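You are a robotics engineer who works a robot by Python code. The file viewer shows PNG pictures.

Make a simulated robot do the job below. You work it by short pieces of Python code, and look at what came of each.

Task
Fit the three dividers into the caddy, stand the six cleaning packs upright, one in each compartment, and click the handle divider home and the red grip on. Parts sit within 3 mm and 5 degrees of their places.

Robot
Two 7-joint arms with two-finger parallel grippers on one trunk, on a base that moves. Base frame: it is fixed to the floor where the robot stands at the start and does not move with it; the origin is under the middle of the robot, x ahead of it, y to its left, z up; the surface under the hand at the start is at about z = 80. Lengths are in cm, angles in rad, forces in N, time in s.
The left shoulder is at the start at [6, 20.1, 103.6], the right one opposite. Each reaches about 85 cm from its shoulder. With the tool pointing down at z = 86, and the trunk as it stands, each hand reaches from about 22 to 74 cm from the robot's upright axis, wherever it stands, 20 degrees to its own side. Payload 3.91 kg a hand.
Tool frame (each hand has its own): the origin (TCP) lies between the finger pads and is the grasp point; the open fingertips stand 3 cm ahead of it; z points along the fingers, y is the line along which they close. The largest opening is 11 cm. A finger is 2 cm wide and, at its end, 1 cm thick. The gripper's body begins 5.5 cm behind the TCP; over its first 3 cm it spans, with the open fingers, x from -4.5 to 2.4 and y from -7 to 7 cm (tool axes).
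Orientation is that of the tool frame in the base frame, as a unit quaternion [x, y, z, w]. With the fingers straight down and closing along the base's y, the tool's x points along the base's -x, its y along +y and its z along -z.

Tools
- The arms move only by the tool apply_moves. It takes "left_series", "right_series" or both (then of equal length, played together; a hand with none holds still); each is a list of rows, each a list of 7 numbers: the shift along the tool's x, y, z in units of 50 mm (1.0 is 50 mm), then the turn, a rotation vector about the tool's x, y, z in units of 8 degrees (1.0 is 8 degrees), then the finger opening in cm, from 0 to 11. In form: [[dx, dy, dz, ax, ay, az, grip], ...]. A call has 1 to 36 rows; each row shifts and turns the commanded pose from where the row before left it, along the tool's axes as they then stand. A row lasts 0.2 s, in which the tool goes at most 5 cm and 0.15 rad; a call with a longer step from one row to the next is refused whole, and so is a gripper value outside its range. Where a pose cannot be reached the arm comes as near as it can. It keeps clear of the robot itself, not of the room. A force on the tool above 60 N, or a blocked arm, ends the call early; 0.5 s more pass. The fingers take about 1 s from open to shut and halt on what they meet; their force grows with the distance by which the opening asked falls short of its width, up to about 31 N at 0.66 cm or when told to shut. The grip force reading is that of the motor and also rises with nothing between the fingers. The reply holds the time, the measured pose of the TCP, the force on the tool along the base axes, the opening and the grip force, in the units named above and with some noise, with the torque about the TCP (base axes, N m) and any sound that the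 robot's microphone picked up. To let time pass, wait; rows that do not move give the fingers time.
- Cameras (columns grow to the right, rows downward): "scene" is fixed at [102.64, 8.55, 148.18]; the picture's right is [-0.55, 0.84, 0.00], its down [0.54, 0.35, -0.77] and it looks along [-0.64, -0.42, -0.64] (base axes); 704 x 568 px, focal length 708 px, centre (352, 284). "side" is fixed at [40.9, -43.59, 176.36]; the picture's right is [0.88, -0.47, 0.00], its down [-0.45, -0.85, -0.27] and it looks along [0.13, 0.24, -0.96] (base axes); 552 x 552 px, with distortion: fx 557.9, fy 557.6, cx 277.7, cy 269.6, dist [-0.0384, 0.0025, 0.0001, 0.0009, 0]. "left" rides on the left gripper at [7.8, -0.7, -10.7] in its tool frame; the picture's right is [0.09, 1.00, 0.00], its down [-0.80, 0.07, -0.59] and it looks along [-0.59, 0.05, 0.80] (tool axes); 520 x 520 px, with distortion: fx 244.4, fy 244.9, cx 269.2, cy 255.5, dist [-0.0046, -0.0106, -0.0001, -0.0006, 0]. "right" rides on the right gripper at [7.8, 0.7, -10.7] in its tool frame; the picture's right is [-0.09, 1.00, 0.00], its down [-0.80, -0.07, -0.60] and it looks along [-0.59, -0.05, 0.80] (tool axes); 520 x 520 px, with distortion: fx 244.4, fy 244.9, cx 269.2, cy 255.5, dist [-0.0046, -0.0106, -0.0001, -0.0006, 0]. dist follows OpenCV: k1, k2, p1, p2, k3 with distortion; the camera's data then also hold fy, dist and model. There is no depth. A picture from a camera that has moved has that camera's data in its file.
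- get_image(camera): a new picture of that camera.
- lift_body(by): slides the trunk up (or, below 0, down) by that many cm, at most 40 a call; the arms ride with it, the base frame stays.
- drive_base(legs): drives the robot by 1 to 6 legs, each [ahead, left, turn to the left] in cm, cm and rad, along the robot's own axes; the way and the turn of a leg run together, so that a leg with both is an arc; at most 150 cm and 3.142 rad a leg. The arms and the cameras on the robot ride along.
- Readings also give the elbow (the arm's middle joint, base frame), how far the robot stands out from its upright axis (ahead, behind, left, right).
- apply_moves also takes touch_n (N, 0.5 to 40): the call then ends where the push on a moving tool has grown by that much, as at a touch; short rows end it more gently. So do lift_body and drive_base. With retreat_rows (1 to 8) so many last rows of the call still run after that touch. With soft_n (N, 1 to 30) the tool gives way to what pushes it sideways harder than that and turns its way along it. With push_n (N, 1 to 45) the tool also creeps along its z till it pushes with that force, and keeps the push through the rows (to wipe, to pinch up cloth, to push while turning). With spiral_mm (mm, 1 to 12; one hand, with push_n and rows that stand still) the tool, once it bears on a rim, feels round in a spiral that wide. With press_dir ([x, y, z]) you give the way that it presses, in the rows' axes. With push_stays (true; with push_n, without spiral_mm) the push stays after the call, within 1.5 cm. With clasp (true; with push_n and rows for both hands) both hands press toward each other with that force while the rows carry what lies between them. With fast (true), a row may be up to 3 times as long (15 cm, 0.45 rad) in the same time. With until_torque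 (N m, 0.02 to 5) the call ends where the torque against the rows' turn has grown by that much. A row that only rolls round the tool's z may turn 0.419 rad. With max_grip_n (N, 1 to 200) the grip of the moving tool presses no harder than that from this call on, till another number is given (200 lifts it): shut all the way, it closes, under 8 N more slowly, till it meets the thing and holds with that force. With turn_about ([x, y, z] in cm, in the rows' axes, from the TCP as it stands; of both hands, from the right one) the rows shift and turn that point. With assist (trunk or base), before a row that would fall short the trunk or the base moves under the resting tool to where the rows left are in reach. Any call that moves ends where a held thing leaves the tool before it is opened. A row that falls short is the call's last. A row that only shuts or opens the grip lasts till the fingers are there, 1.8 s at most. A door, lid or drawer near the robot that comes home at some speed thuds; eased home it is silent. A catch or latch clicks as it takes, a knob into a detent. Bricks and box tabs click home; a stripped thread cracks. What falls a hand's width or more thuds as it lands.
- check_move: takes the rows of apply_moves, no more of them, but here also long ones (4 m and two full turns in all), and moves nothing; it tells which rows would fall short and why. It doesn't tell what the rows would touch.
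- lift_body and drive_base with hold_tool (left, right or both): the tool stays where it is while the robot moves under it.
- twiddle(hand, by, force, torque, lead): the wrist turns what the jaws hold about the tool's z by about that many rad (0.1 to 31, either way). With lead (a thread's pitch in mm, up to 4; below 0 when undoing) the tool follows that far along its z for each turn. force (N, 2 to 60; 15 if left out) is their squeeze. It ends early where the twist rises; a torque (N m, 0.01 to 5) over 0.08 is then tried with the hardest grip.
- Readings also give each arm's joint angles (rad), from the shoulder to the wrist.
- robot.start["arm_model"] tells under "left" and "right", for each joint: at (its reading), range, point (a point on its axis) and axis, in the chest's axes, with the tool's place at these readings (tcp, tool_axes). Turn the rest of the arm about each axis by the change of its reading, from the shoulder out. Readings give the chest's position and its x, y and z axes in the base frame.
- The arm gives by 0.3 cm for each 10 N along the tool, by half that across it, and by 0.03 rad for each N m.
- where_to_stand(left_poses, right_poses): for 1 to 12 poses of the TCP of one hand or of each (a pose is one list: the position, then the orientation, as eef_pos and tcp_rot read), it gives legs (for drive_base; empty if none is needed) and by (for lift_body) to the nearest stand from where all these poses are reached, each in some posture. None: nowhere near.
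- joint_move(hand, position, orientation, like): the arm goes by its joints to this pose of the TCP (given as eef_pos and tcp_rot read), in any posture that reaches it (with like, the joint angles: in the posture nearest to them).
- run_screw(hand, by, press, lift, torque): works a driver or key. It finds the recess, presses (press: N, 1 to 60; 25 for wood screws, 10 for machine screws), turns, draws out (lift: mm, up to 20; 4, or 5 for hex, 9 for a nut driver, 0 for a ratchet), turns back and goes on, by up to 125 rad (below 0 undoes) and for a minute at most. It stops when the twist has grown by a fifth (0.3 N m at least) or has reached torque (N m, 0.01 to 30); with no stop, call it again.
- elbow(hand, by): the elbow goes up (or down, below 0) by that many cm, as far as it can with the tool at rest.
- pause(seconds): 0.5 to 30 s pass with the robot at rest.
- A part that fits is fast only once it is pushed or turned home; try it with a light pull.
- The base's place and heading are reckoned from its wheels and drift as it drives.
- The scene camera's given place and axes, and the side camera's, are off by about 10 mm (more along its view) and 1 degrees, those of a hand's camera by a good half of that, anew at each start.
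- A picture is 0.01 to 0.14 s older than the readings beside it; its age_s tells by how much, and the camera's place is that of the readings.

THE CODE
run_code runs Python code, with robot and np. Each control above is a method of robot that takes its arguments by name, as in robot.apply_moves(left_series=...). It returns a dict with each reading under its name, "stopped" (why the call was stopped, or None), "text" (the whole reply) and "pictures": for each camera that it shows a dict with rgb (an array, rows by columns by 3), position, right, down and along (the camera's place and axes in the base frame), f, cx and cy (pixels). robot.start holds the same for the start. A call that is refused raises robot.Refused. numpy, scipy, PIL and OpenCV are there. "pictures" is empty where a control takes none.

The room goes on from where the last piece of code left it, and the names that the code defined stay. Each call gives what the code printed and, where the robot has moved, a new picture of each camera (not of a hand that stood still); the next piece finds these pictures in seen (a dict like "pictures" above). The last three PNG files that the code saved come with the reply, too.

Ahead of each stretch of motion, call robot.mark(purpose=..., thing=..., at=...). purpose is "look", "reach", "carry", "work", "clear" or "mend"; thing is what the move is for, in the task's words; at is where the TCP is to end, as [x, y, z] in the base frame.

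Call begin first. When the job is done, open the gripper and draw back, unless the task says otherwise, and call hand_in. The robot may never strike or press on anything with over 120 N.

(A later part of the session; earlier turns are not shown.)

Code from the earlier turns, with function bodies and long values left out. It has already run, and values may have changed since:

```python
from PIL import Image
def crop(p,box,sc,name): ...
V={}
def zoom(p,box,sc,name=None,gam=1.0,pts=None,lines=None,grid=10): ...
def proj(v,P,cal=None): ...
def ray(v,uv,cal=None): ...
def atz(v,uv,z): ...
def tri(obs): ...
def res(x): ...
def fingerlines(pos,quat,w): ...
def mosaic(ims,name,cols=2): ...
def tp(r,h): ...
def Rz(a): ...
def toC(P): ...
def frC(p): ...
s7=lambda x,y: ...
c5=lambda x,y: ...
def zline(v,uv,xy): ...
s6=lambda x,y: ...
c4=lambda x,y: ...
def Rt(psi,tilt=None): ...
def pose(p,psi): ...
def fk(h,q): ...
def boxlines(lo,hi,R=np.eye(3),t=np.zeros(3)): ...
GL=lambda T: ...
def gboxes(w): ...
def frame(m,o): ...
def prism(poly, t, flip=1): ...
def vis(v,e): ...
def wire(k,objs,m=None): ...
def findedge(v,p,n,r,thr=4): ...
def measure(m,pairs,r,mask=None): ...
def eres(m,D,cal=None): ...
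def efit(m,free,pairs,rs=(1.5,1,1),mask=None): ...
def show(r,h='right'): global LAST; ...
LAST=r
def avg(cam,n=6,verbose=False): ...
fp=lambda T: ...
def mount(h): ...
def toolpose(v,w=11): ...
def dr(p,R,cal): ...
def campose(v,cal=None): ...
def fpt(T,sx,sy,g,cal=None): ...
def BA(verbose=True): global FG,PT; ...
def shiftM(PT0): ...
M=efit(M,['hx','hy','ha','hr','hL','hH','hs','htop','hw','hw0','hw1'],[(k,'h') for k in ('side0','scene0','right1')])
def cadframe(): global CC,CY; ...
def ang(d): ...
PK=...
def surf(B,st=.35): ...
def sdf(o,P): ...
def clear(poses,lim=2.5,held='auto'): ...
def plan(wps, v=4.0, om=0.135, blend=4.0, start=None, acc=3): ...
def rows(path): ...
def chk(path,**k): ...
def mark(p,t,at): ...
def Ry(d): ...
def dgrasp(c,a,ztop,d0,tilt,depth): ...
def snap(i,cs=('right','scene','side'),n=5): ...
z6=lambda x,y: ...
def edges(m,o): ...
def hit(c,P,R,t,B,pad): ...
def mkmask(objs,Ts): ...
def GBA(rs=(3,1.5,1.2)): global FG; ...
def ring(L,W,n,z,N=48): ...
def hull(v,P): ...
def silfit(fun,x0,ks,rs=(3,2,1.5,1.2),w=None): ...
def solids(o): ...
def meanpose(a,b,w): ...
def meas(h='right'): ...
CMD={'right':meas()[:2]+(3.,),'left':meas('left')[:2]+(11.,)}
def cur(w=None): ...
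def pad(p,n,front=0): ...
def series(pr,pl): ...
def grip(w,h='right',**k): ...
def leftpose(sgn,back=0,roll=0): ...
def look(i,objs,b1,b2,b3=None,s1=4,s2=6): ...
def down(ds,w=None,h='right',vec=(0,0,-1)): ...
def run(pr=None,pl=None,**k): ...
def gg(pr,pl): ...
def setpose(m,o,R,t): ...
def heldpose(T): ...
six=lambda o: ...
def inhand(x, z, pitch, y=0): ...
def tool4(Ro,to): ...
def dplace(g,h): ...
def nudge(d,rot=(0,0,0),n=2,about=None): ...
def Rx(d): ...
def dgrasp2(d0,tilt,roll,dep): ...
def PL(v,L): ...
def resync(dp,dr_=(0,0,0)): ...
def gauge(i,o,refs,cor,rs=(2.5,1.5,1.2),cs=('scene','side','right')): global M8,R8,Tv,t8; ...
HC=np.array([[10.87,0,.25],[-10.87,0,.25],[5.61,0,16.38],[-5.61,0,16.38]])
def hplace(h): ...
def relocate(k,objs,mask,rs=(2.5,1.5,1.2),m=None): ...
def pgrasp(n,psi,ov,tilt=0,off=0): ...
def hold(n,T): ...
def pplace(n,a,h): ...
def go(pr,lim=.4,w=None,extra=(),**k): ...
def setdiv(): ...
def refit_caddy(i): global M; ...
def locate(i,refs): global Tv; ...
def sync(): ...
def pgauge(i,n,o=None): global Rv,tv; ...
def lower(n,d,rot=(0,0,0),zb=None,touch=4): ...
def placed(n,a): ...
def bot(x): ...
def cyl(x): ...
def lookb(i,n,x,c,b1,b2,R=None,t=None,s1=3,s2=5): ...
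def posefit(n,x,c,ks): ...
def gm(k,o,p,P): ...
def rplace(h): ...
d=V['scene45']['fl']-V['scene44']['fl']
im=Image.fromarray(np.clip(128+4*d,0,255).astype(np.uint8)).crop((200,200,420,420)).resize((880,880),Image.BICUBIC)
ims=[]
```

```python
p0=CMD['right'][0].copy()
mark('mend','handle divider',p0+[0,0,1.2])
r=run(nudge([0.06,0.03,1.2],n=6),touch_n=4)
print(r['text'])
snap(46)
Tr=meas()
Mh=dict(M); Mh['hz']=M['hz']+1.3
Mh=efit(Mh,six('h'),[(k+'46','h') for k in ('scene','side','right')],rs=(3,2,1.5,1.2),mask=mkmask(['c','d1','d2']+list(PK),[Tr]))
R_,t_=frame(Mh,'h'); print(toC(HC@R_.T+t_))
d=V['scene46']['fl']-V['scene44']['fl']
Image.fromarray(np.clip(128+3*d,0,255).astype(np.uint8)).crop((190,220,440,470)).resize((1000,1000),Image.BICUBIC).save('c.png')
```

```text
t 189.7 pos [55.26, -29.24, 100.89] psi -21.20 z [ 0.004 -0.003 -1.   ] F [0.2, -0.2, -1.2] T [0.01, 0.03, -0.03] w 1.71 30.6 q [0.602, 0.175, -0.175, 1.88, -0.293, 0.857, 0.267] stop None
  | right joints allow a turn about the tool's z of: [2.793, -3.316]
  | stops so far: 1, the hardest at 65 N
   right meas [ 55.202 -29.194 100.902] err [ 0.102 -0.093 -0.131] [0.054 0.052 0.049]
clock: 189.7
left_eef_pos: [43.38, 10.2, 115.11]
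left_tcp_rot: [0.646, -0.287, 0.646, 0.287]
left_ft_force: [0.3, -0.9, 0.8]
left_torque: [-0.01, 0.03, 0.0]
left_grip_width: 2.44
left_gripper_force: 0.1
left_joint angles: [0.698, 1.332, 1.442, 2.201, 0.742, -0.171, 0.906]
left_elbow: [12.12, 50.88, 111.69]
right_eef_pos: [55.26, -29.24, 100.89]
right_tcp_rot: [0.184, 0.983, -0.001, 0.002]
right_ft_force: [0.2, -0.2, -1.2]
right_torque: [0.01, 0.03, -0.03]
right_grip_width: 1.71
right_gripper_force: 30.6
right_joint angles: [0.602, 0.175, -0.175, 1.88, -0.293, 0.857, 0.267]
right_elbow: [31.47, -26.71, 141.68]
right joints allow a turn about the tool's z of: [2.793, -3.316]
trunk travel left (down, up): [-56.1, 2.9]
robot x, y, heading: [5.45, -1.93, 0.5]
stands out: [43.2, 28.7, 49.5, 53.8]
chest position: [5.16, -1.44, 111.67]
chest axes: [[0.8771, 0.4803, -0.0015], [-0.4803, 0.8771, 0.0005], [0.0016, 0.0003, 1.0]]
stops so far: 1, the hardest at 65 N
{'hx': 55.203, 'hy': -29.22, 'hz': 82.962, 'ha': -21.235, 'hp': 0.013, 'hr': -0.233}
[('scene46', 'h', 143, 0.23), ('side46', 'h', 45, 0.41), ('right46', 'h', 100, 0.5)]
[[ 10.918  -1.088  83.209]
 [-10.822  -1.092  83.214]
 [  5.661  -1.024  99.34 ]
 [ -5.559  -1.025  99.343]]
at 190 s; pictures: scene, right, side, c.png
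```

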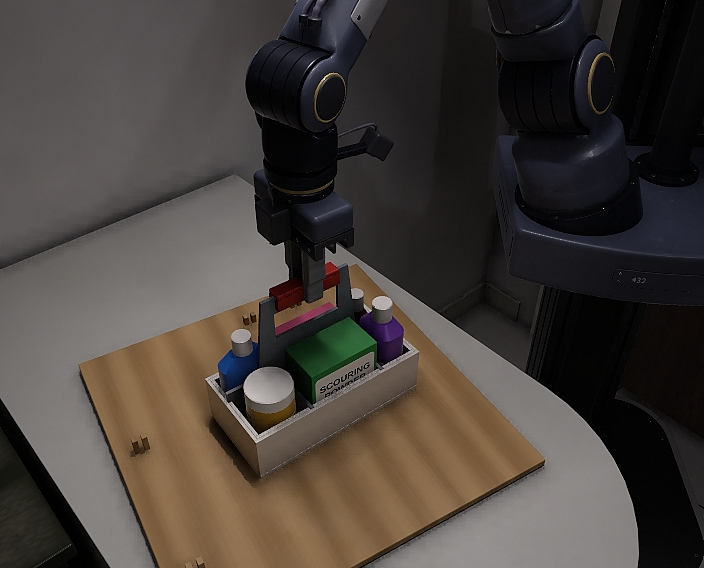

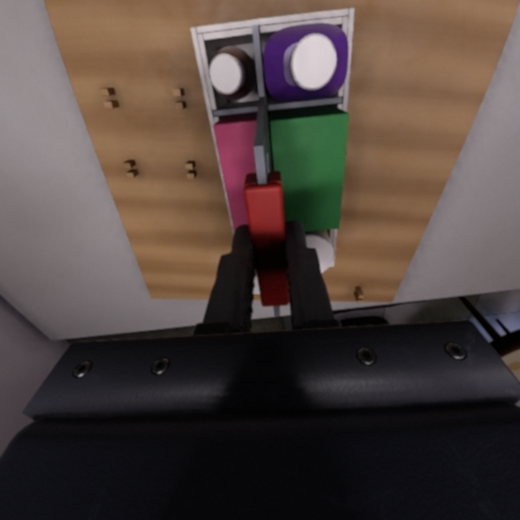

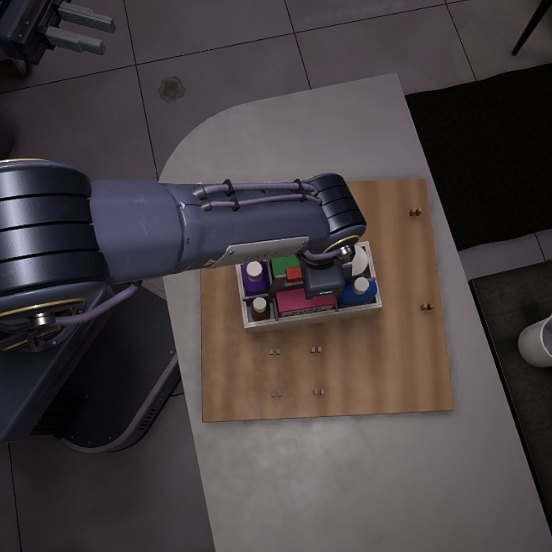

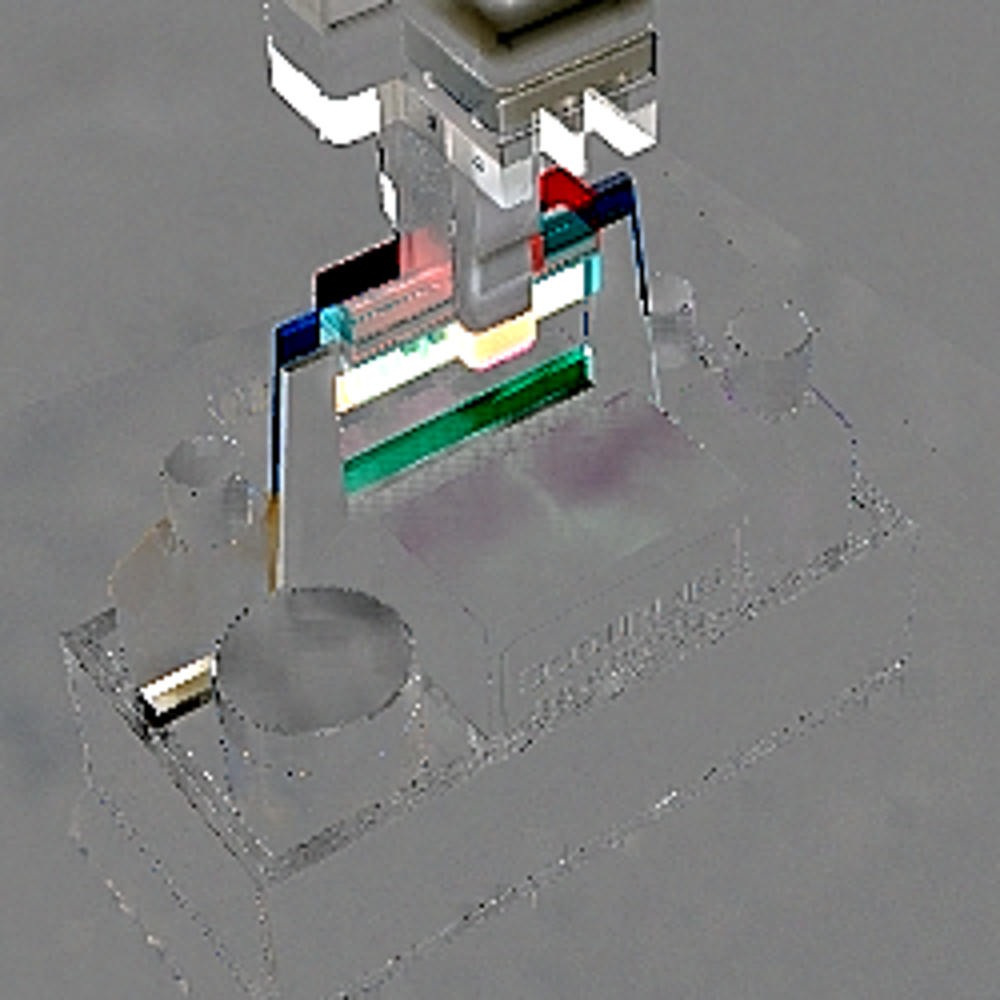

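```python
p0=CMD['right'][0].copy()
mark('work','handle divider',p0+[0,0,-1.3])
r=run(down([0.2,0.3,0.3,0.2,0.15,0.12,0.12,0.12,0.12,0.12,0,0,0]),touch_n=25)
print([l for l in r['text'].split('\n') if l.startswith(('right_ft','right_mean','right_torque','heard'))], r['stopped'])
print(CMD['right'][0])
```

```text
t 192.5 pos [55.22, -29.19, 99.68] psi -21.20 z [ 0.004 -0.001 -1.   ] F [-1.9, 0.7, 7.7] T [0.07, 0.13, 0.0] w 1.71 30.5 q [0.611, 0.204, -0.18, 1.888, -0.29, 0.817, 0.26] stop None
  | right_mean force: [-1.77, 0.45, 7.53]
  | right joints allow a turn about the tool's z of: [3.84, -3.491]
  | heard: snap
  | stops so far: 1, the hardest at 65 N
   right meas [ 55.21  -29.262  99.698] err [ 0.11  -0.161  0.415] [0.156 0.132 0.041]
['right_ft_force: [-1.9, 0.7, 7.7]', 'right_mean force: [-1.77, 0.45, 7.53]', 'right_torque: [0.07, 0.13, 0.0]', 'heard: snap'] None
[ 55.101 -29.101  99.284]
at 193 s; pictures: scene, right, left, side
```

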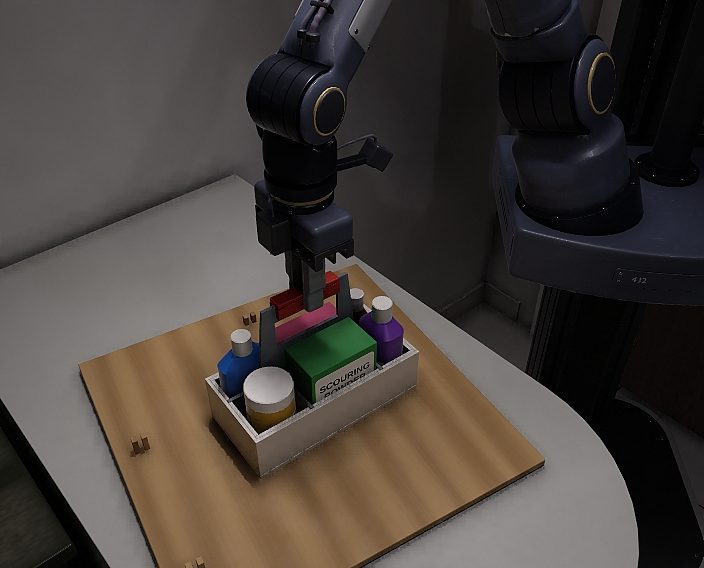

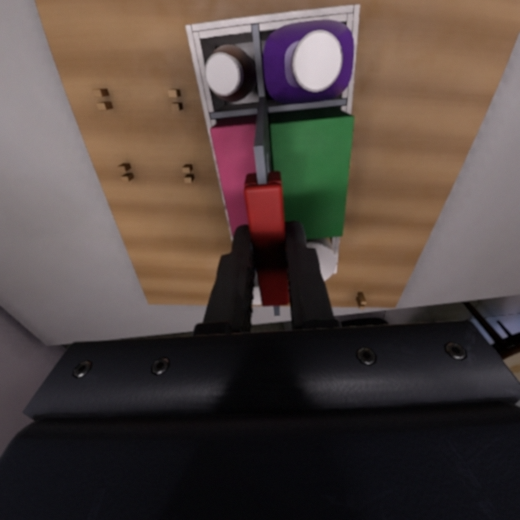

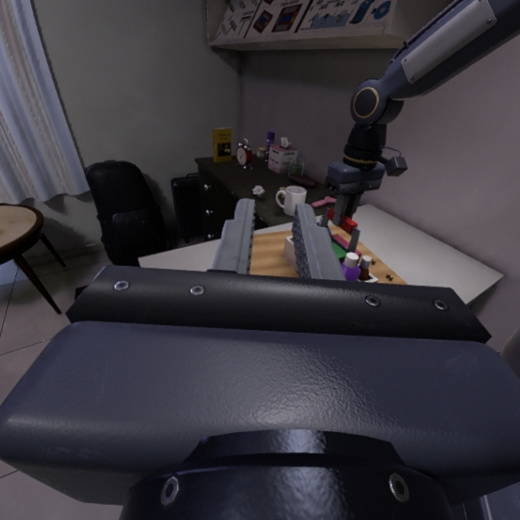

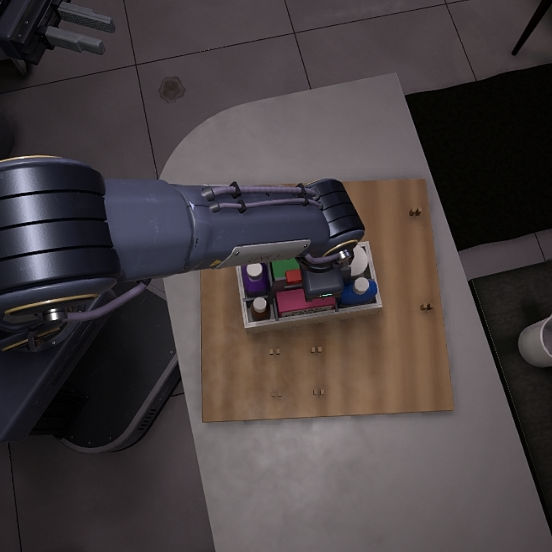

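```python
mark('work','handle divider and red grip',[55.1,-29.1,99.7])
r=run(down([0.15,0.15,0.08,0,0,0]),touch_n=25)
def rd(r): print([l for l in r['text'].split('\n') if l.startswith(('right_ft','right_mean','right_torque','heard'))], r['stopped'],CMD['right'][0])
rd(r)
r=run(down([0.2,0.25,0.2,0.1,0.06,0.03,0,0,0],vec=(-0.03,0.01,1)))
rd(r)
snap(47)
Tr=meas()
Mh=efit(M,six('h'),[(k+'47','h') for k in ('scene','side','right')],rs=(2.5,1.5,1.2),mask=mkmask(['c','d1','d2','r']+list(PK),[Tr]))
R_,t_=frame(Mh,'h'); print(toC(HC@R_.T+t_))
```

```text
t 193.9 pos [55.22, -29.18, 99.68] psi -21.20 z [ 0.006 -0.003 -1.   ] F [-2.3, -2.2, 18.9] T [0.11, 0.28, 0.0] w 1.71 31.0 q [0.611, 0.206, -0.182, 1.887, -0.29, 0.815, 0.262] stop None
  | right_mean force: [-2.12, -1.89, 19.57]
  | right joints allow a turn about the tool's z of: [3.84, -3.491]
  | stops so far: 1, the hardest at 65 N
   right meas [ 55.207 -29.253  99.694] err [ 0.106 -0.151  0.791] [0.064 0.049 0.031]
['right_ft_force: [-2.3, -2.2, 18.9]', 'right_mean force: [-2.12, -1.89, 19.57]', 'right_torque: [0.11, 0.28, 0.0]'] None [ 55.101 -29.101  98.904]
t 195.8 pos [55.22, -29.18, 99.68] psi -21.09 z [ 0.002 -0.002 -1.   ] F [0.6, -0.5, -3.9] T [0.08, 0.05, 0.0] w 1.71 30.9 q [0.607, 0.199, -0.182, 1.894, -0.291, 0.815, 0.264] stop None
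  | right_mean force: [1.17, -1.01, -3.73]
  | right joints allow a turn about the tool's z of: [3.84, -3.316]
  | stops so far: 1, the hardest at 65 N
   right meas [ 55.206 -29.256  99.699] err [ 0.13  -0.163 -0.045] [0.093 0.165 0.087]
['right_ft_force: [0.6, -0.5, -3.9]', 'right_mean force: [1.17, -1.01, -3.73]', 'right_torque: [0.08, 0.05, 0.0]'] None [ 55.075 -29.093  99.744]
{'hx': 55.158, 'hy': -29.187, 'hz': 81.658, 'ha': -20.85, 'hp': 0.075, 'hr': 0.212}
[('scene47', 'h', 114, 0.19), ('side47', 'h', 27, 0.18), ('right47', 'h', 98, 0.5)]
[[ 10.863  -1.003  81.894]
 [-10.876  -1.152  81.922]
 [  5.625  -1.098  98.031]
 [ -5.595  -1.175  98.045]]
at 196 s; pictures: scene, left, side
```

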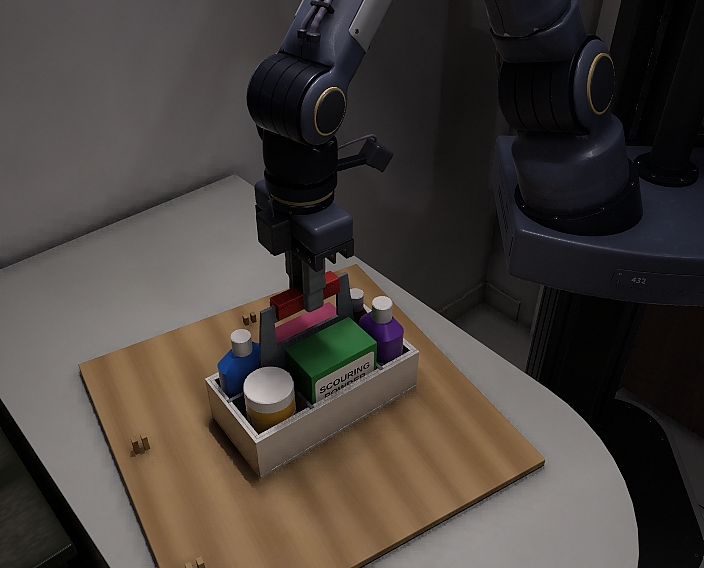

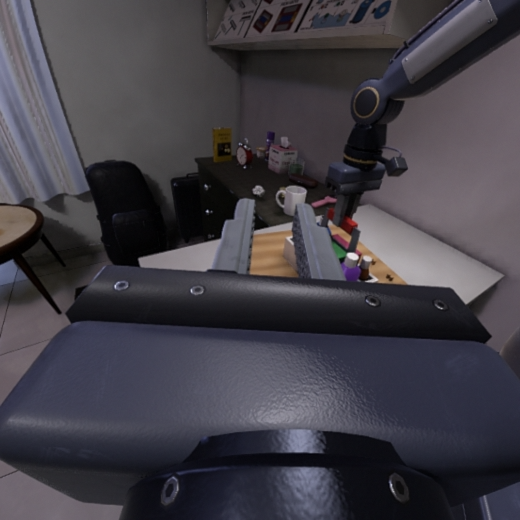

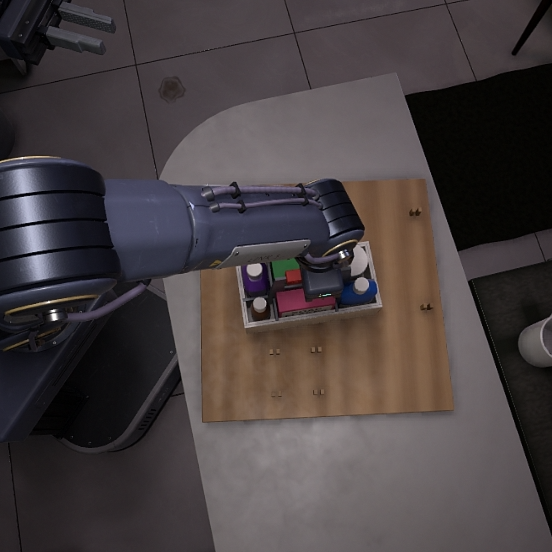

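```python
mark('work','handle divider and red grip',[55.1,-29.1,99.8])
r=run(down([0.05,0.04,0.04,0,0,0],vec=(0,0,1)))
rd(r)
snap(48)
Tr=meas()
Mh=efit(M,six('h'),[(k+'48','h') for k in ('scene','side','right')],rs=(2.5,1.5,1.2),mask=mkmask(['c','d1','d2','r']+list(PK),[Tr]))
R_,t_=frame(Mh,'h'); print(toC(HC@R_.T+t_))
```

```text
t 197.3 pos [55.08, -29.19, 99.99] psi -21.20 z [ 0.007 -0.003 -1.   ] F [0.5, -0.7, -1.2] T [-0.03, -0.01, -0.01] w 1.71 31.2 q [0.606, 0.195, -0.182, 1.892, -0.293, 0.82, 0.267] stop None
  | right_mean force: [0.35, -0.26, -2.92]
  | right joints allow a turn about the tool's z of: [3.84, -3.316]
  | heard: pop
  | stops so far: 1, the hardest at 65 N
   right meas [ 55.145 -29.2    99.866] err [ 0.07  -0.108 -0.007] [ 0.009 -0.039  0.074]
['right_ft_force: [0.5, -0.7, -1.2]', 'right_mean force: [0.35, -0.26, -2.92]', 'right_torque: [-0.03, -0.01, -0.01]', 'heard: pop'] None [ 55.075 -29.093  99.874]
{'hx': 55.02, 'hy': -29.232, 'hz': 81.899, 'ha': -21.317, 'hp': 0.387, 'hr': -0.44}
[('scene48', 'h', 108, 0.24), ('side48', 'h', 30, 0.38), ('right48', 'h', 99, 0.38)]
[[ 10.753  -1.181  82.076]
 [-10.987  -1.153  82.223]
 [  5.602  -1.05   98.241]
 [ -5.618  -1.036  98.316]]
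at 197 s; pictures: scene, left, side
```

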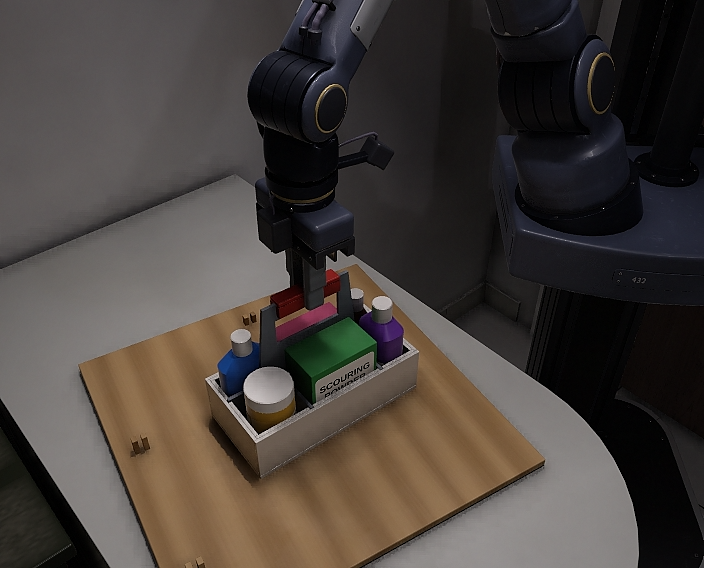

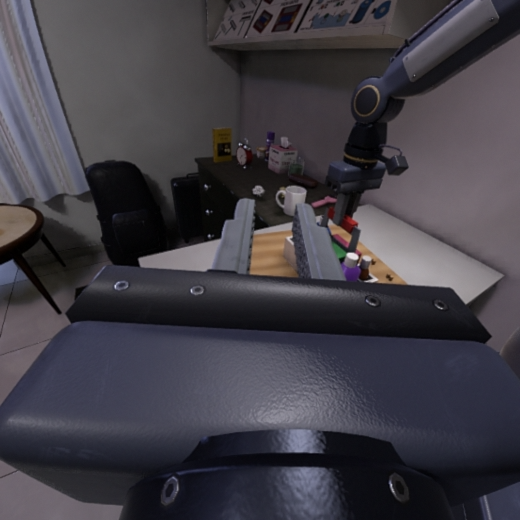

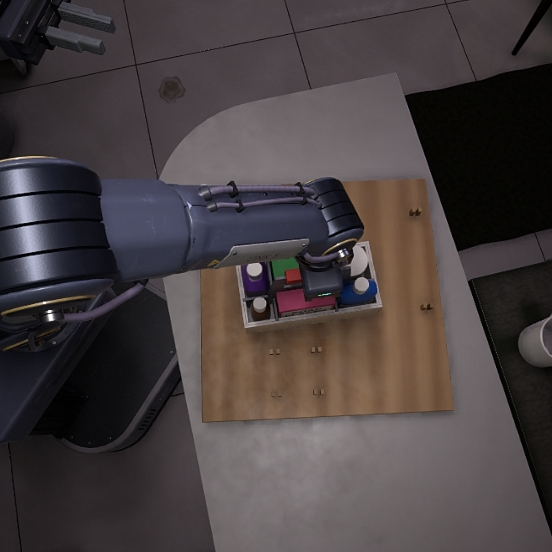

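```python
p0=CMD['right'][0].copy()
mark('mend','handle divider',p0+[0,0,1.15])
r=run(nudge([0.02,0.0,1.15],n=5),touch_n=4); rd(r)
assert not r['stopped']
mark('work','handle divider',[55.1,-29.1,99.7])
r=run(down([0.2,0.3,0.3,0.2,0.15,0.12,0.12,0.12,0.12,0.12,0.15,0.15,0.15,0.12,0.08,0,0,0]),touch_n=38); rd(r)
snap(49)
Tr=meas()
Mh=efit(M,six('h'),[(k+'49','h') for k in ('scene','side','right')],rs=(2.5,1.5,1.2),mask=mkmask(['c','d1','d2','r']+list(PK),[Tr]))
R_,t_=frame(Mh,'h'); print(toC(HC@R_.T+t_))
```

```text
t 198.7 pos [55.19, -29.32, 100.93] psi -21.20 z [ 0.007 -0.003 -1.   ] F [-0.2, -0.1, -2.0] T [-0.01, 0.01, -0.01] w 1.71 30.5 q [0.599, 0.175, -0.18, 1.878, -0.291, 0.857, 0.265] stop None
  | right joints allow a turn about the tool's z of: [2.793, -3.316]
  | stops so far: 1, the hardest at 65 N
   right meas [ 55.158 -29.313 100.9  ] err [ 0.064 -0.213 -0.123] [ 0.036 -0.004 -0.024]
['right_ft_force: [-0.2, -0.1, -2.0]', 'right_torque: [-0.01, 0.01, -0.01]'] None [ 55.094 -29.1   101.024]
t 202.4 pos [55.17, -29.07, 99.56] psi -21.32 z [ 0.007 -0.007 -1.   ] F [-5.0, -2.6, 26.7] T [0.02, 0.22, -0.01] w 1.71 30.9 q [0.606, 0.208, -0.185, 1.887, -0.291, 0.812, 0.265] stop None
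  | right_mean force: [-4.53, -2.04, 25.01]
  | right joints allow a turn about the tool's z of: [3.84, -3.491]
  | heard: snap
  | stops so far: 1, the hardest at 65 N
   right meas [ 55.164 -29.146  99.61 ] err [ 0.07  -0.046  0.987] [-0.129 -0.08  -0.025]
['right_ft_force: [-5.0, -2.6, 26.7]', 'right_mean force: [-4.53, -2.04, 25.01]', 'right_torque: [0.02, 0.22, -0.01]', 'heard: snap'] None [ 55.094 -29.1    98.624]
{'hx': 55.043, 'hy': -29.213, 'hz': 81.677, 'ha': -21.294, 'hp': 0.636, 'hr': -0.215}
[('scene49', 'h', 117, 0.18), ('side49', 'h', 31, 0.42), ('right49', 'h', 92, 0.42)]
[[ 10.768  -1.152  81.807]
 [-10.97   -1.132  82.048]
 [  5.688  -1.087  97.994]
 [ -5.531  -1.076  98.119]]
at 202 s; pictures: scene, left, side
```

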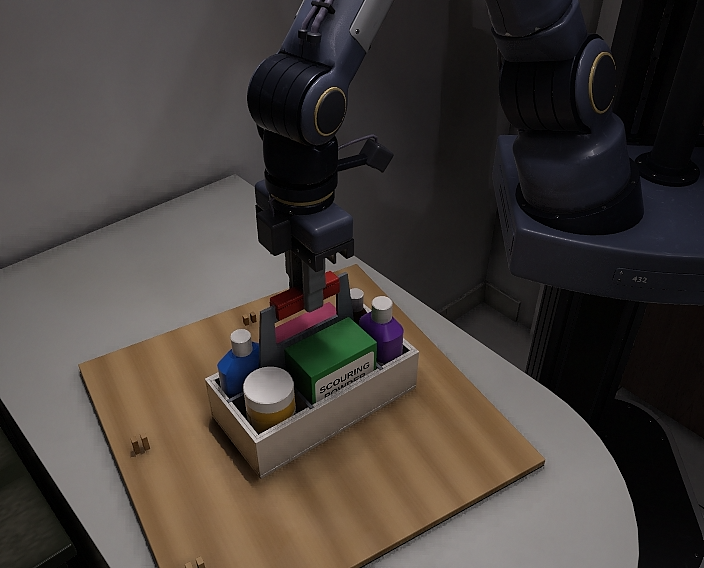

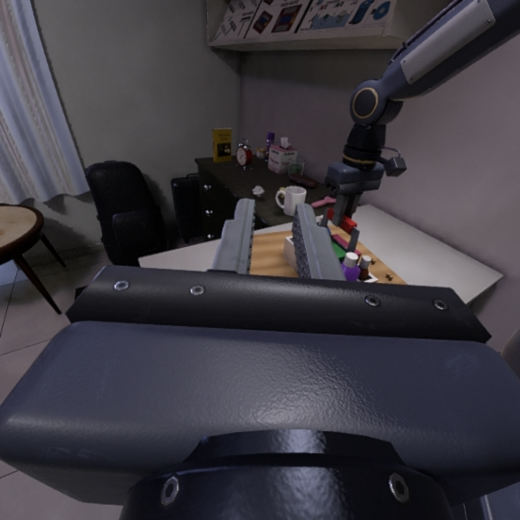

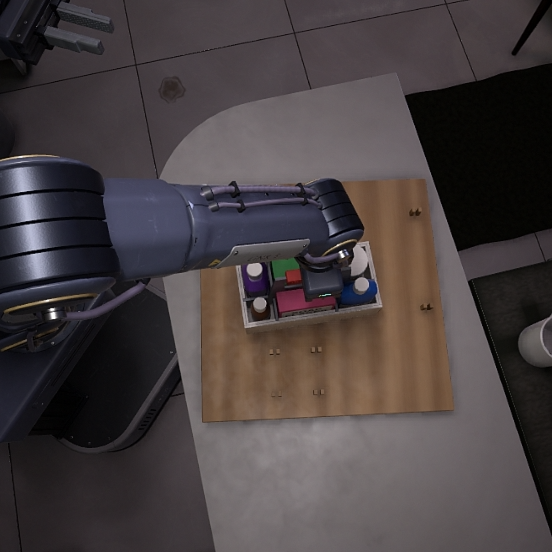

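```python
ims=[]
for a,b in ((49,47),(49,44)):
    d=V['scene%d'%a]['fl']-V['scene%d'%b]['fl']
    ims.append(Image.fromarray(np.clip(128+4*d,0,255).astype(np.uint8)).crop((190,240,440,480)).resize((875,840),Image.BICUBIC))
mosaic(ims,'a.png',2)
ims=[zoom(V['right%d'%i],(215,10,315,230),4,gam=.7,grid=20) for i in (44,47,48,49)]
mosaic(ims,'b.png',4)
Tr=meas()
for i in (44,47,48,49):
    Mh=efit(M,six('h'),[(k+str(i),'h') for k in ('scene','side')],rs=(2.5,1.5,1.2),mask=mkmask(['c','d1','d2','r']+list(PK),[Tr]))
    R_,t_=frame(Mh,'h'); print(i); print(toC(HC@R_.T+t_))
```

```text
{'hx': 55.101, 'hy': -29.204, 'hz': 81.636, 'ha': -21.091, 'hp': 0.195, 'hr': 0.071}
[('scene44', 'h', 115, 0.17), ('side44', 'h', 32, 0.18)]
44
[[ 10.817  -1.084  81.849]
 [-10.923  -1.142  81.923]
 [  5.612  -1.118  97.997]
 [ -5.608  -1.148  98.035]]
{'hx': 55.086, 'hy': -29.224, 'hz': 81.64, 'ha': -21.042, 'hp': 0.266, 'hr': -0.021}
[('scene47', 'h', 114, 0.2), ('side47', 'h', 27, 0.22)]
47
[[ 10.81   -1.099  81.84 ]
 [-10.929  -1.175  81.94 ]
 [  5.625  -1.111  97.994]
 [ -5.595  -1.15   98.046]]
{'hx': 55.007, 'hy': -29.242, 'hz': 81.858, 'ha': -21.256, 'hp': 0.309, 'hr': -0.274}
[('scene48', 'h', 106, 0.23), ('side48', 'h', 32, 0.19)]
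48
[[ 10.744  -1.185  82.049]
 [-10.996  -1.179  82.167]
 [  5.571  -1.106  98.207]
 [ -5.649  -1.104  98.268]]
{'hx': 55.075, 'hy': -29.227, 'hz': 81.625, 'ha': -21.083, 'hp': 0.35, 'hr': 0.012}
[('scene49', 'h', 114, 0.19), ('side49', 'h', 30, 0.18)]
49
[[ 10.801  -1.114  81.809]
 [-10.938  -1.174  81.941]
 [  5.64   -1.132  97.97 ]
 [ -5.58   -1.163  98.039]]
at 202 s; pictures: a.png, b.png
```

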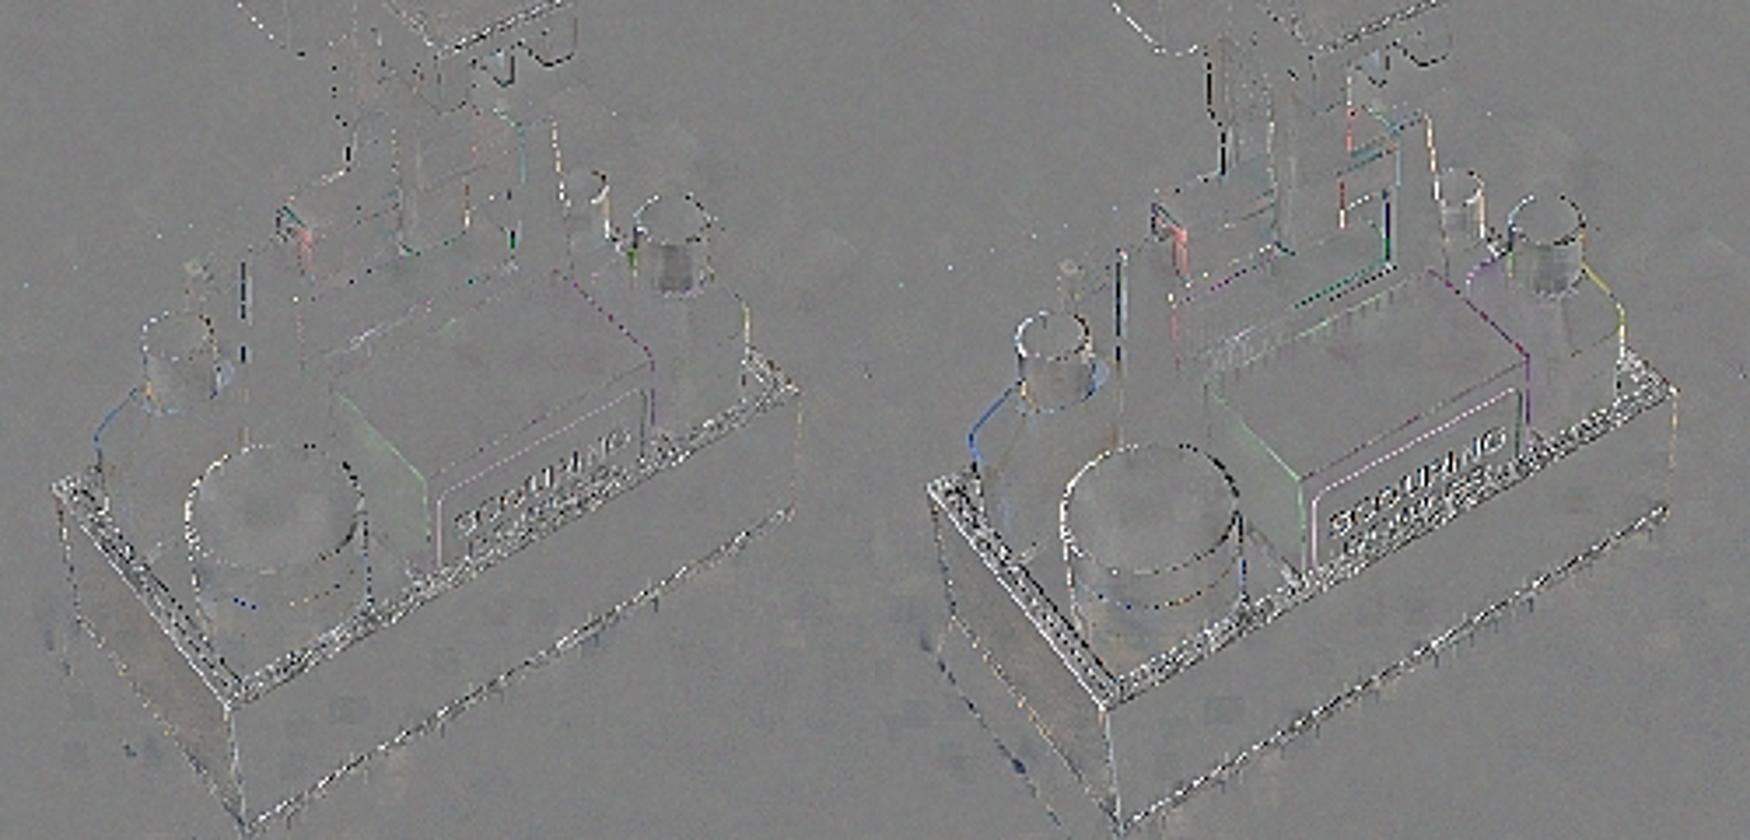

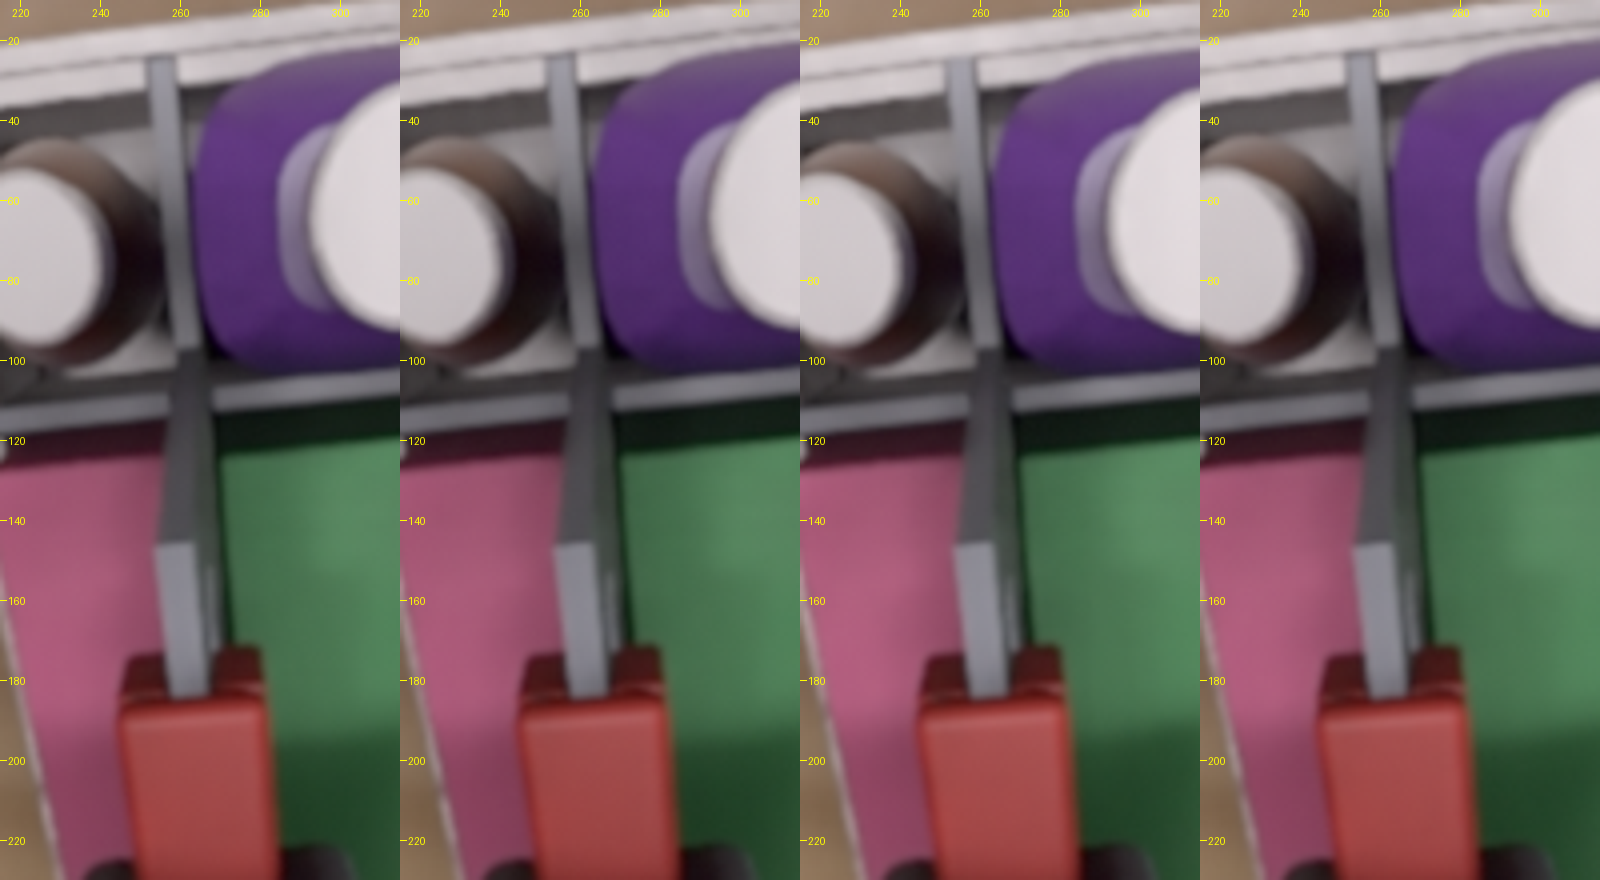

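```python
mark('work','handle divider and red grip',[55.1,-29.1,99.7])
r=run(down([0.2,0.3,0.25,0.15,0.09,0.05,0,0,0],vec=(-0.03,0.0,1))); rd(r)
```

```text
t 204.3 pos [55.17, -29.09, 99.57] psi -21.32 z [ 0.005 -0.005 -1.   ] F [-0.9, 0.9, -1.3] T [0.02, -0.02, -0.01] w 1.71 31.0 q [0.606, 0.201, -0.187, 1.892, -0.291, 0.813, 0.264] stop None
  | right_mean force: [-0.45, 1.3, -1.03]
  | right joints allow a turn about the tool's z of: [3.84, -3.316]
  | stops so far: 1, the hardest at 65 N
   right meas [ 55.164 -29.166  99.619] err [ 0.101 -0.066 -0.045] [-0.016 -0.003 -0.013]
['right_ft_force: [-0.9, 0.9, -1.3]', 'right_mean force: [-0.45, 1.3, -1.03]', 'right_torque: [0.02, -0.02, -0.01]'] None [ 55.063 -29.1    99.664]
at 204 s; pictures: scene, left, side
```

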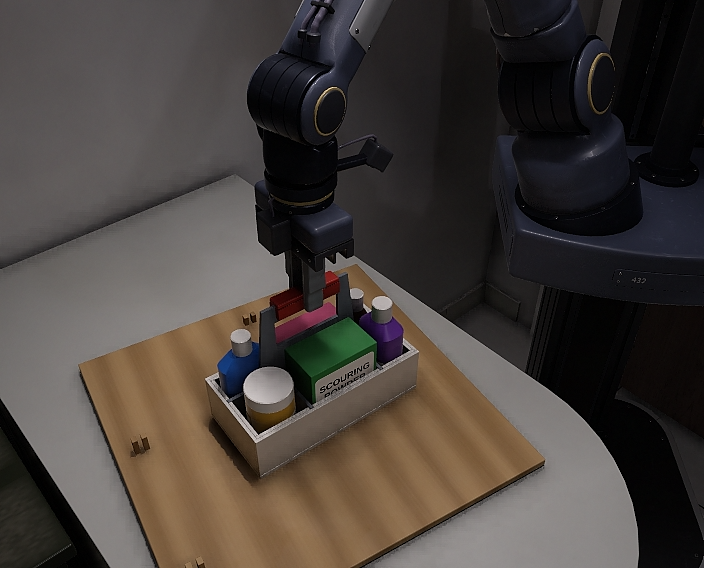

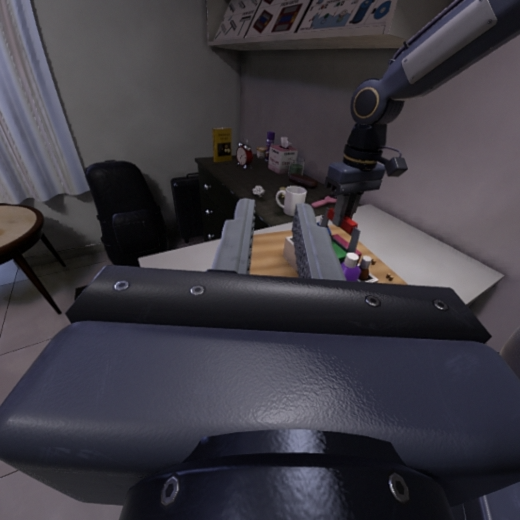

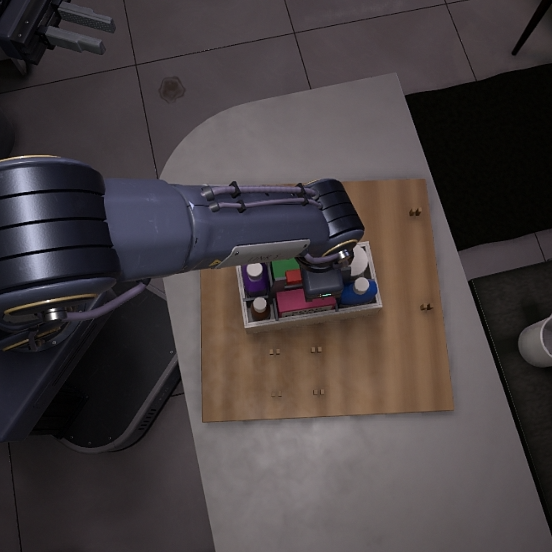

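```python
r=run(down([0.04,0.03,0,0,0],vec=(0,0,1))); rd(r)
snap(50)
Tr=meas()
Mh=efit(M,six('h'),[(k+'50','h') for k in ('scene','side')],rs=(2.5,1.5,1.2),mask=mkmask(['c','d1','d2','r']+list(PK),[Tr]))
R_,t_=frame(Mh,'h'); print(toC(HC@R_.T+t_))
```

```text
t 205.4 pos [55.17, -29.09, 99.57] psi -21.32 z [ 0.005 -0.005 -1.   ] F [-1.1, 1.6, -1.5] T [-0.03, 0.0, 0.0] w 1.71 30.9 q [0.606, 0.201, -0.187, 1.892, -0.29, 0.813, 0.264] stop None
  | right_mean force: [-0.71, 1.52, -1.61]
  | right joints allow a turn about the tool's z of: [3.84, -3.316]
  | stops so far: 1, the hardest at 65 N
   right meas [ 55.164 -29.165  99.619] err [ 0.101 -0.065 -0.115] [-0.01  -0.005 -0.014]
['right_ft_force: [-1.1, 1.6, -1.5]', 'right_mean force: [-0.71, 1.52, -1.61]', 'right_torque: [-0.03, 0.0, 0.0]'] None [ 55.063 -29.1    99.734]
{'hx': 55.054, 'hy': -29.237, 'hz': 81.625, 'ha': -21.121, 'hp': 0.441, 'hr': -0.019}
[('scene50', 'h', 114, 0.17), ('side50', 'h', 31, 0.15)]
[[ 10.786  -1.138  81.792]
 [-10.953  -1.184  81.959]
 [  5.65   -1.143  97.962]
 [ -5.569  -1.167  98.048]]
at 205 s; pictures: scene, side
```

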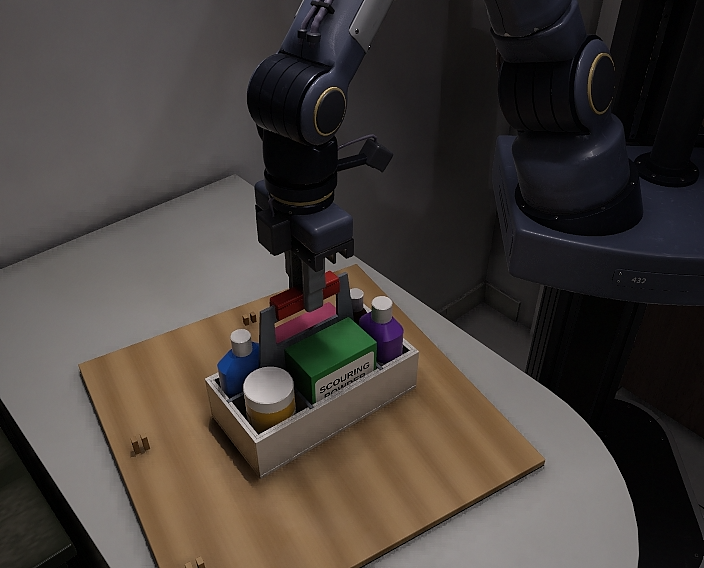

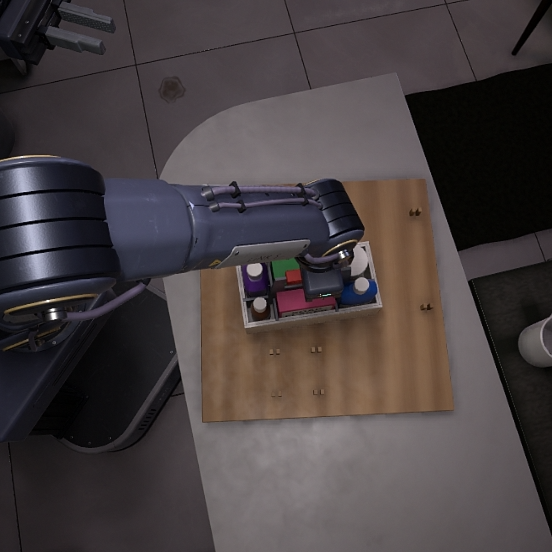

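```python
r=run(down([0.05,0,0,0],vec=(0,0,1))); rd(r)
if 'pop' not in r['text']:
    p,R,g=CMD['right']
    end=p+np.array([-7,0,14.])
    mark('clear','red grip',end)
    r=grip(4.5); rd(r)
    assert 'pop' not in r['text'] and r['right_grip_width']>3.5
    pr=plan([(p+[0,0,7],R,4.5),(end,R,4.5)],start=CMD['right'],v=3.5)
    t=robot.check_move(right_series=rows(pr))['text']; print(t)
    assert t=='every row is in reach'
    r=run(pr); rd(r)
    snap(51)
    zoom(V['scene51'],(190,250,440,485),4,'a.png',gam=.6,grid=20)
    zoom(V['side51'],(220,225,400,345),6,'b.png',gam=.7,grid=20)
```

```text
t 206.3 pos [55.2, -29.14, 99.69] psi -21.32 z [ 0.005 -0.005 -1.   ] F [0.5, 1.2, 0.3] T [0.03, -0.03, -0.05] w 1.71 30.9 q [0.606, 0.199, -0.187, 1.888, -0.29, 0.819, 0.262] stop None
  | right_mean force: [-0.04, 0.32, -0.54]
  | right joints allow a turn about the tool's z of: [3.84, -3.316]
  | heard: pop
  | stops so far: 1, the hardest at 65 N
   right meas [ 55.231 -29.215  99.767] err [ 0.168 -0.115 -0.017] [-0.017  0.013 -0.008]
['right_ft_force: [0.5, 1.2, 0.3]', 'right_mean force: [-0.04, 0.32, -0.54]', 'right_torque: [0.03, -0.03, -0.05]', 'heard: pop'] None [ 55.063 -29.1    99.784]
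at 206 s; pictures: scene, left, side
```

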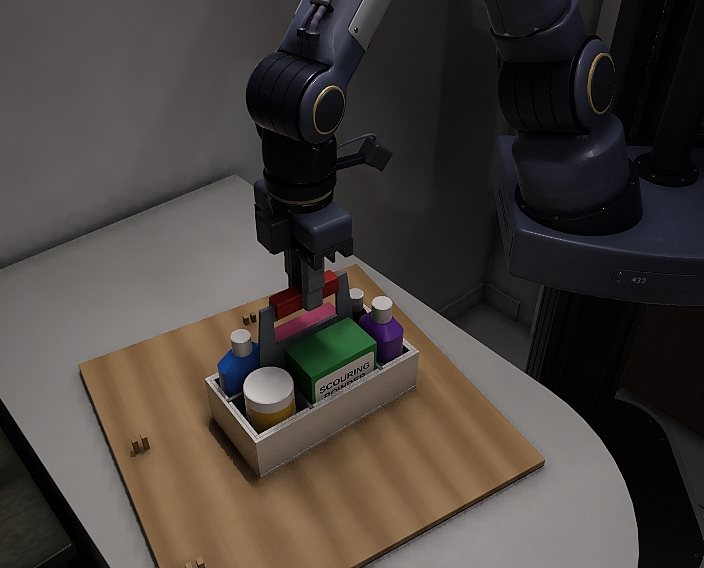

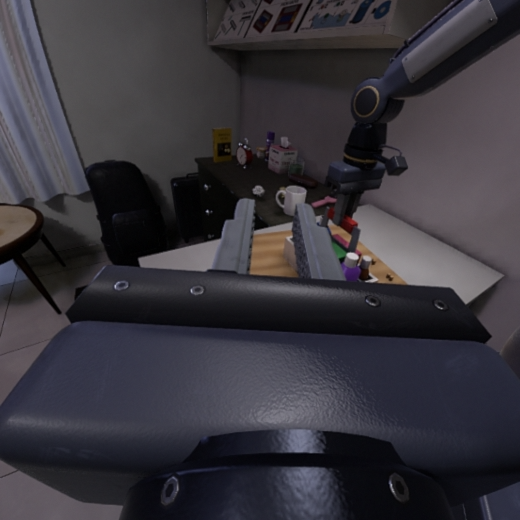

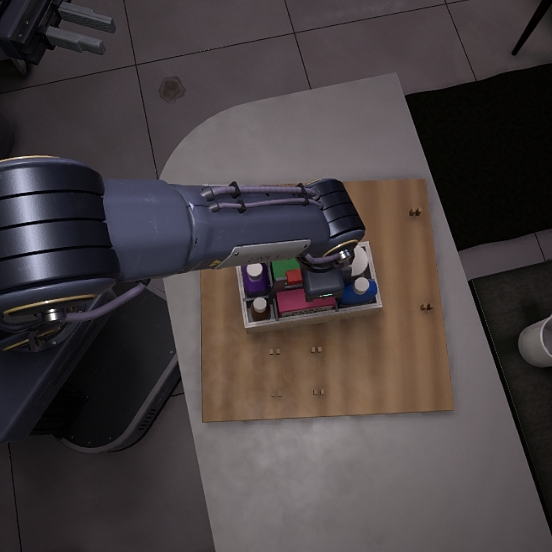

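```python
snap(51)
Tr=meas()
Mh=efit(M,six('h'),[(k+'51','h') for k in ('scene','side')],rs=(2.5,1.5,1.2),mask=mkmask(['c','d1','d2','r']+list(PK),[Tr]))
R_,t_=frame(Mh,'h'); print(toC(HC@R_.T+t_))
d=V['scene51']['fl']-V['scene50']['fl']
Image.fromarray(np.clip(128+4*d,0,255).astype(np.uint8)).crop((190,240,440,480)).resize((875,840),Image.BICUBIC).save('a.png')
ims=[zoom(V['right%d'%i],(215,10,315,230),4,gam=.7,grid=20) for i in (47,50,51)]
mosaic(ims,'b.png',3)
ims=[zoom(V['scene%d'%i],(200,360,270,440),10,gam=.6,grid=20) for i in (22,50,51)]
mosaic(ims,'c.png',3)
print({k:round(v,3) for k,v in M.items()})
```

```text
{'hx': 55.127, 'hy': -29.287, 'hz': 81.762, 'ha': -21.024, 'hp': 0.272, 'hr': 0.054}
[('scene51', 'h', 105, 0.18), ('side51', 'h', 29, 0.22)]
[[ 10.872  -1.14   81.96 ]
 [-10.867  -1.223  82.063]
 [  5.689  -1.175  98.115]
 [ -5.531  -1.218  98.168]]
{'zb': np.float64(80.936), 'cx': np.float64(55.554), 'cy': np.float64(-28.186), 'ca': np.float64(-21.243), 'cL': np.float64(11.318), 'cW': np.float64(5.715), 'cz': np.float64(87.48), 'ct': np.float64(0.804), 'g1': -5.93, 'g2': 3.905, 'gh': -1.11, 'gw': 0.27, 'dL': np.float64(5.234), 'dH': np.float64(6.013), 'dn': np.float64(-1.109), 'dnw': np.float64(0.259), 'dt': 0.18, 'd1x': np.float64(59.194), 'd1y': np.float64(-29.601), 'd1a': np.float64(68.757), 'd2x': np.float64(50.027), 'd2y': np.float64(-26.037), 'd2a': np.float64(68.757), 'hx': np.float64(55.156), 'hy': np.float64(-29.211), 'ha': np.float64(-21.243), 'hr': np.float64(0.0), 'hL': np.float64(10.875), 'hH': np.float64(16.38), 'hs': np.float64(6.83), 'htop': np.float64(5.613), 'hw': np.float64(4.176), 'hw0': np.float64(10.557), 'hw1': np.float64(14.076), 'rx': np.float64(55.195), 'ry': np.float64(-29.259), 'ra': np.float64(-21.129), 'rL': np.float64(3.986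), 'rW': np.float64(0.868), 'rH': np.float64(1.972), 'd1r': np.float64(0.0), 'd1z': np.float64(81.49), 'd0x': np.float64(63.831), 'd0y': np.float64(-17.836), 'd0a': np.float64(126.499), 'nz': np.float64(3.121), 'Gx': np.float64(55.336), 'Gy': np.float64(-25.97), 'Ga': np.float64(-21.224), 'GL': np.float64(4.471), 'GW': np.float64(2.672), 'GH': np.float64(9.879), 'Px': np.float64(53.496), 'Py': np.float64(-30.703), 'Pa': np.float64(-21.26), 'PL': np.float64(4.475), 'PW': np.float64(1.57), 'PH': np.float64(9.38), 'd1p': np.float64(0.0), 'd2z': np.float64(81.49), 'd2p': np.float64(0.0), 'd2r': np.float64(0.0), 'hz': np.float64(81.58), 'hp': np.float64(0.0), 'Gz': np.float64(81.74), 'Gp': np.float64(0.0), 'Gr': np.float64(0.0), 'Pz': np.float64(81.74), 'Pp': np.float64(0.0), 'Pr': np.float64(0.0), 'rz': np.float64(96.525), 'rp': np.float64(-0.265), 'rr': np.float64(-0.054)}
at 206 s; pictures: a.png, b.png
```

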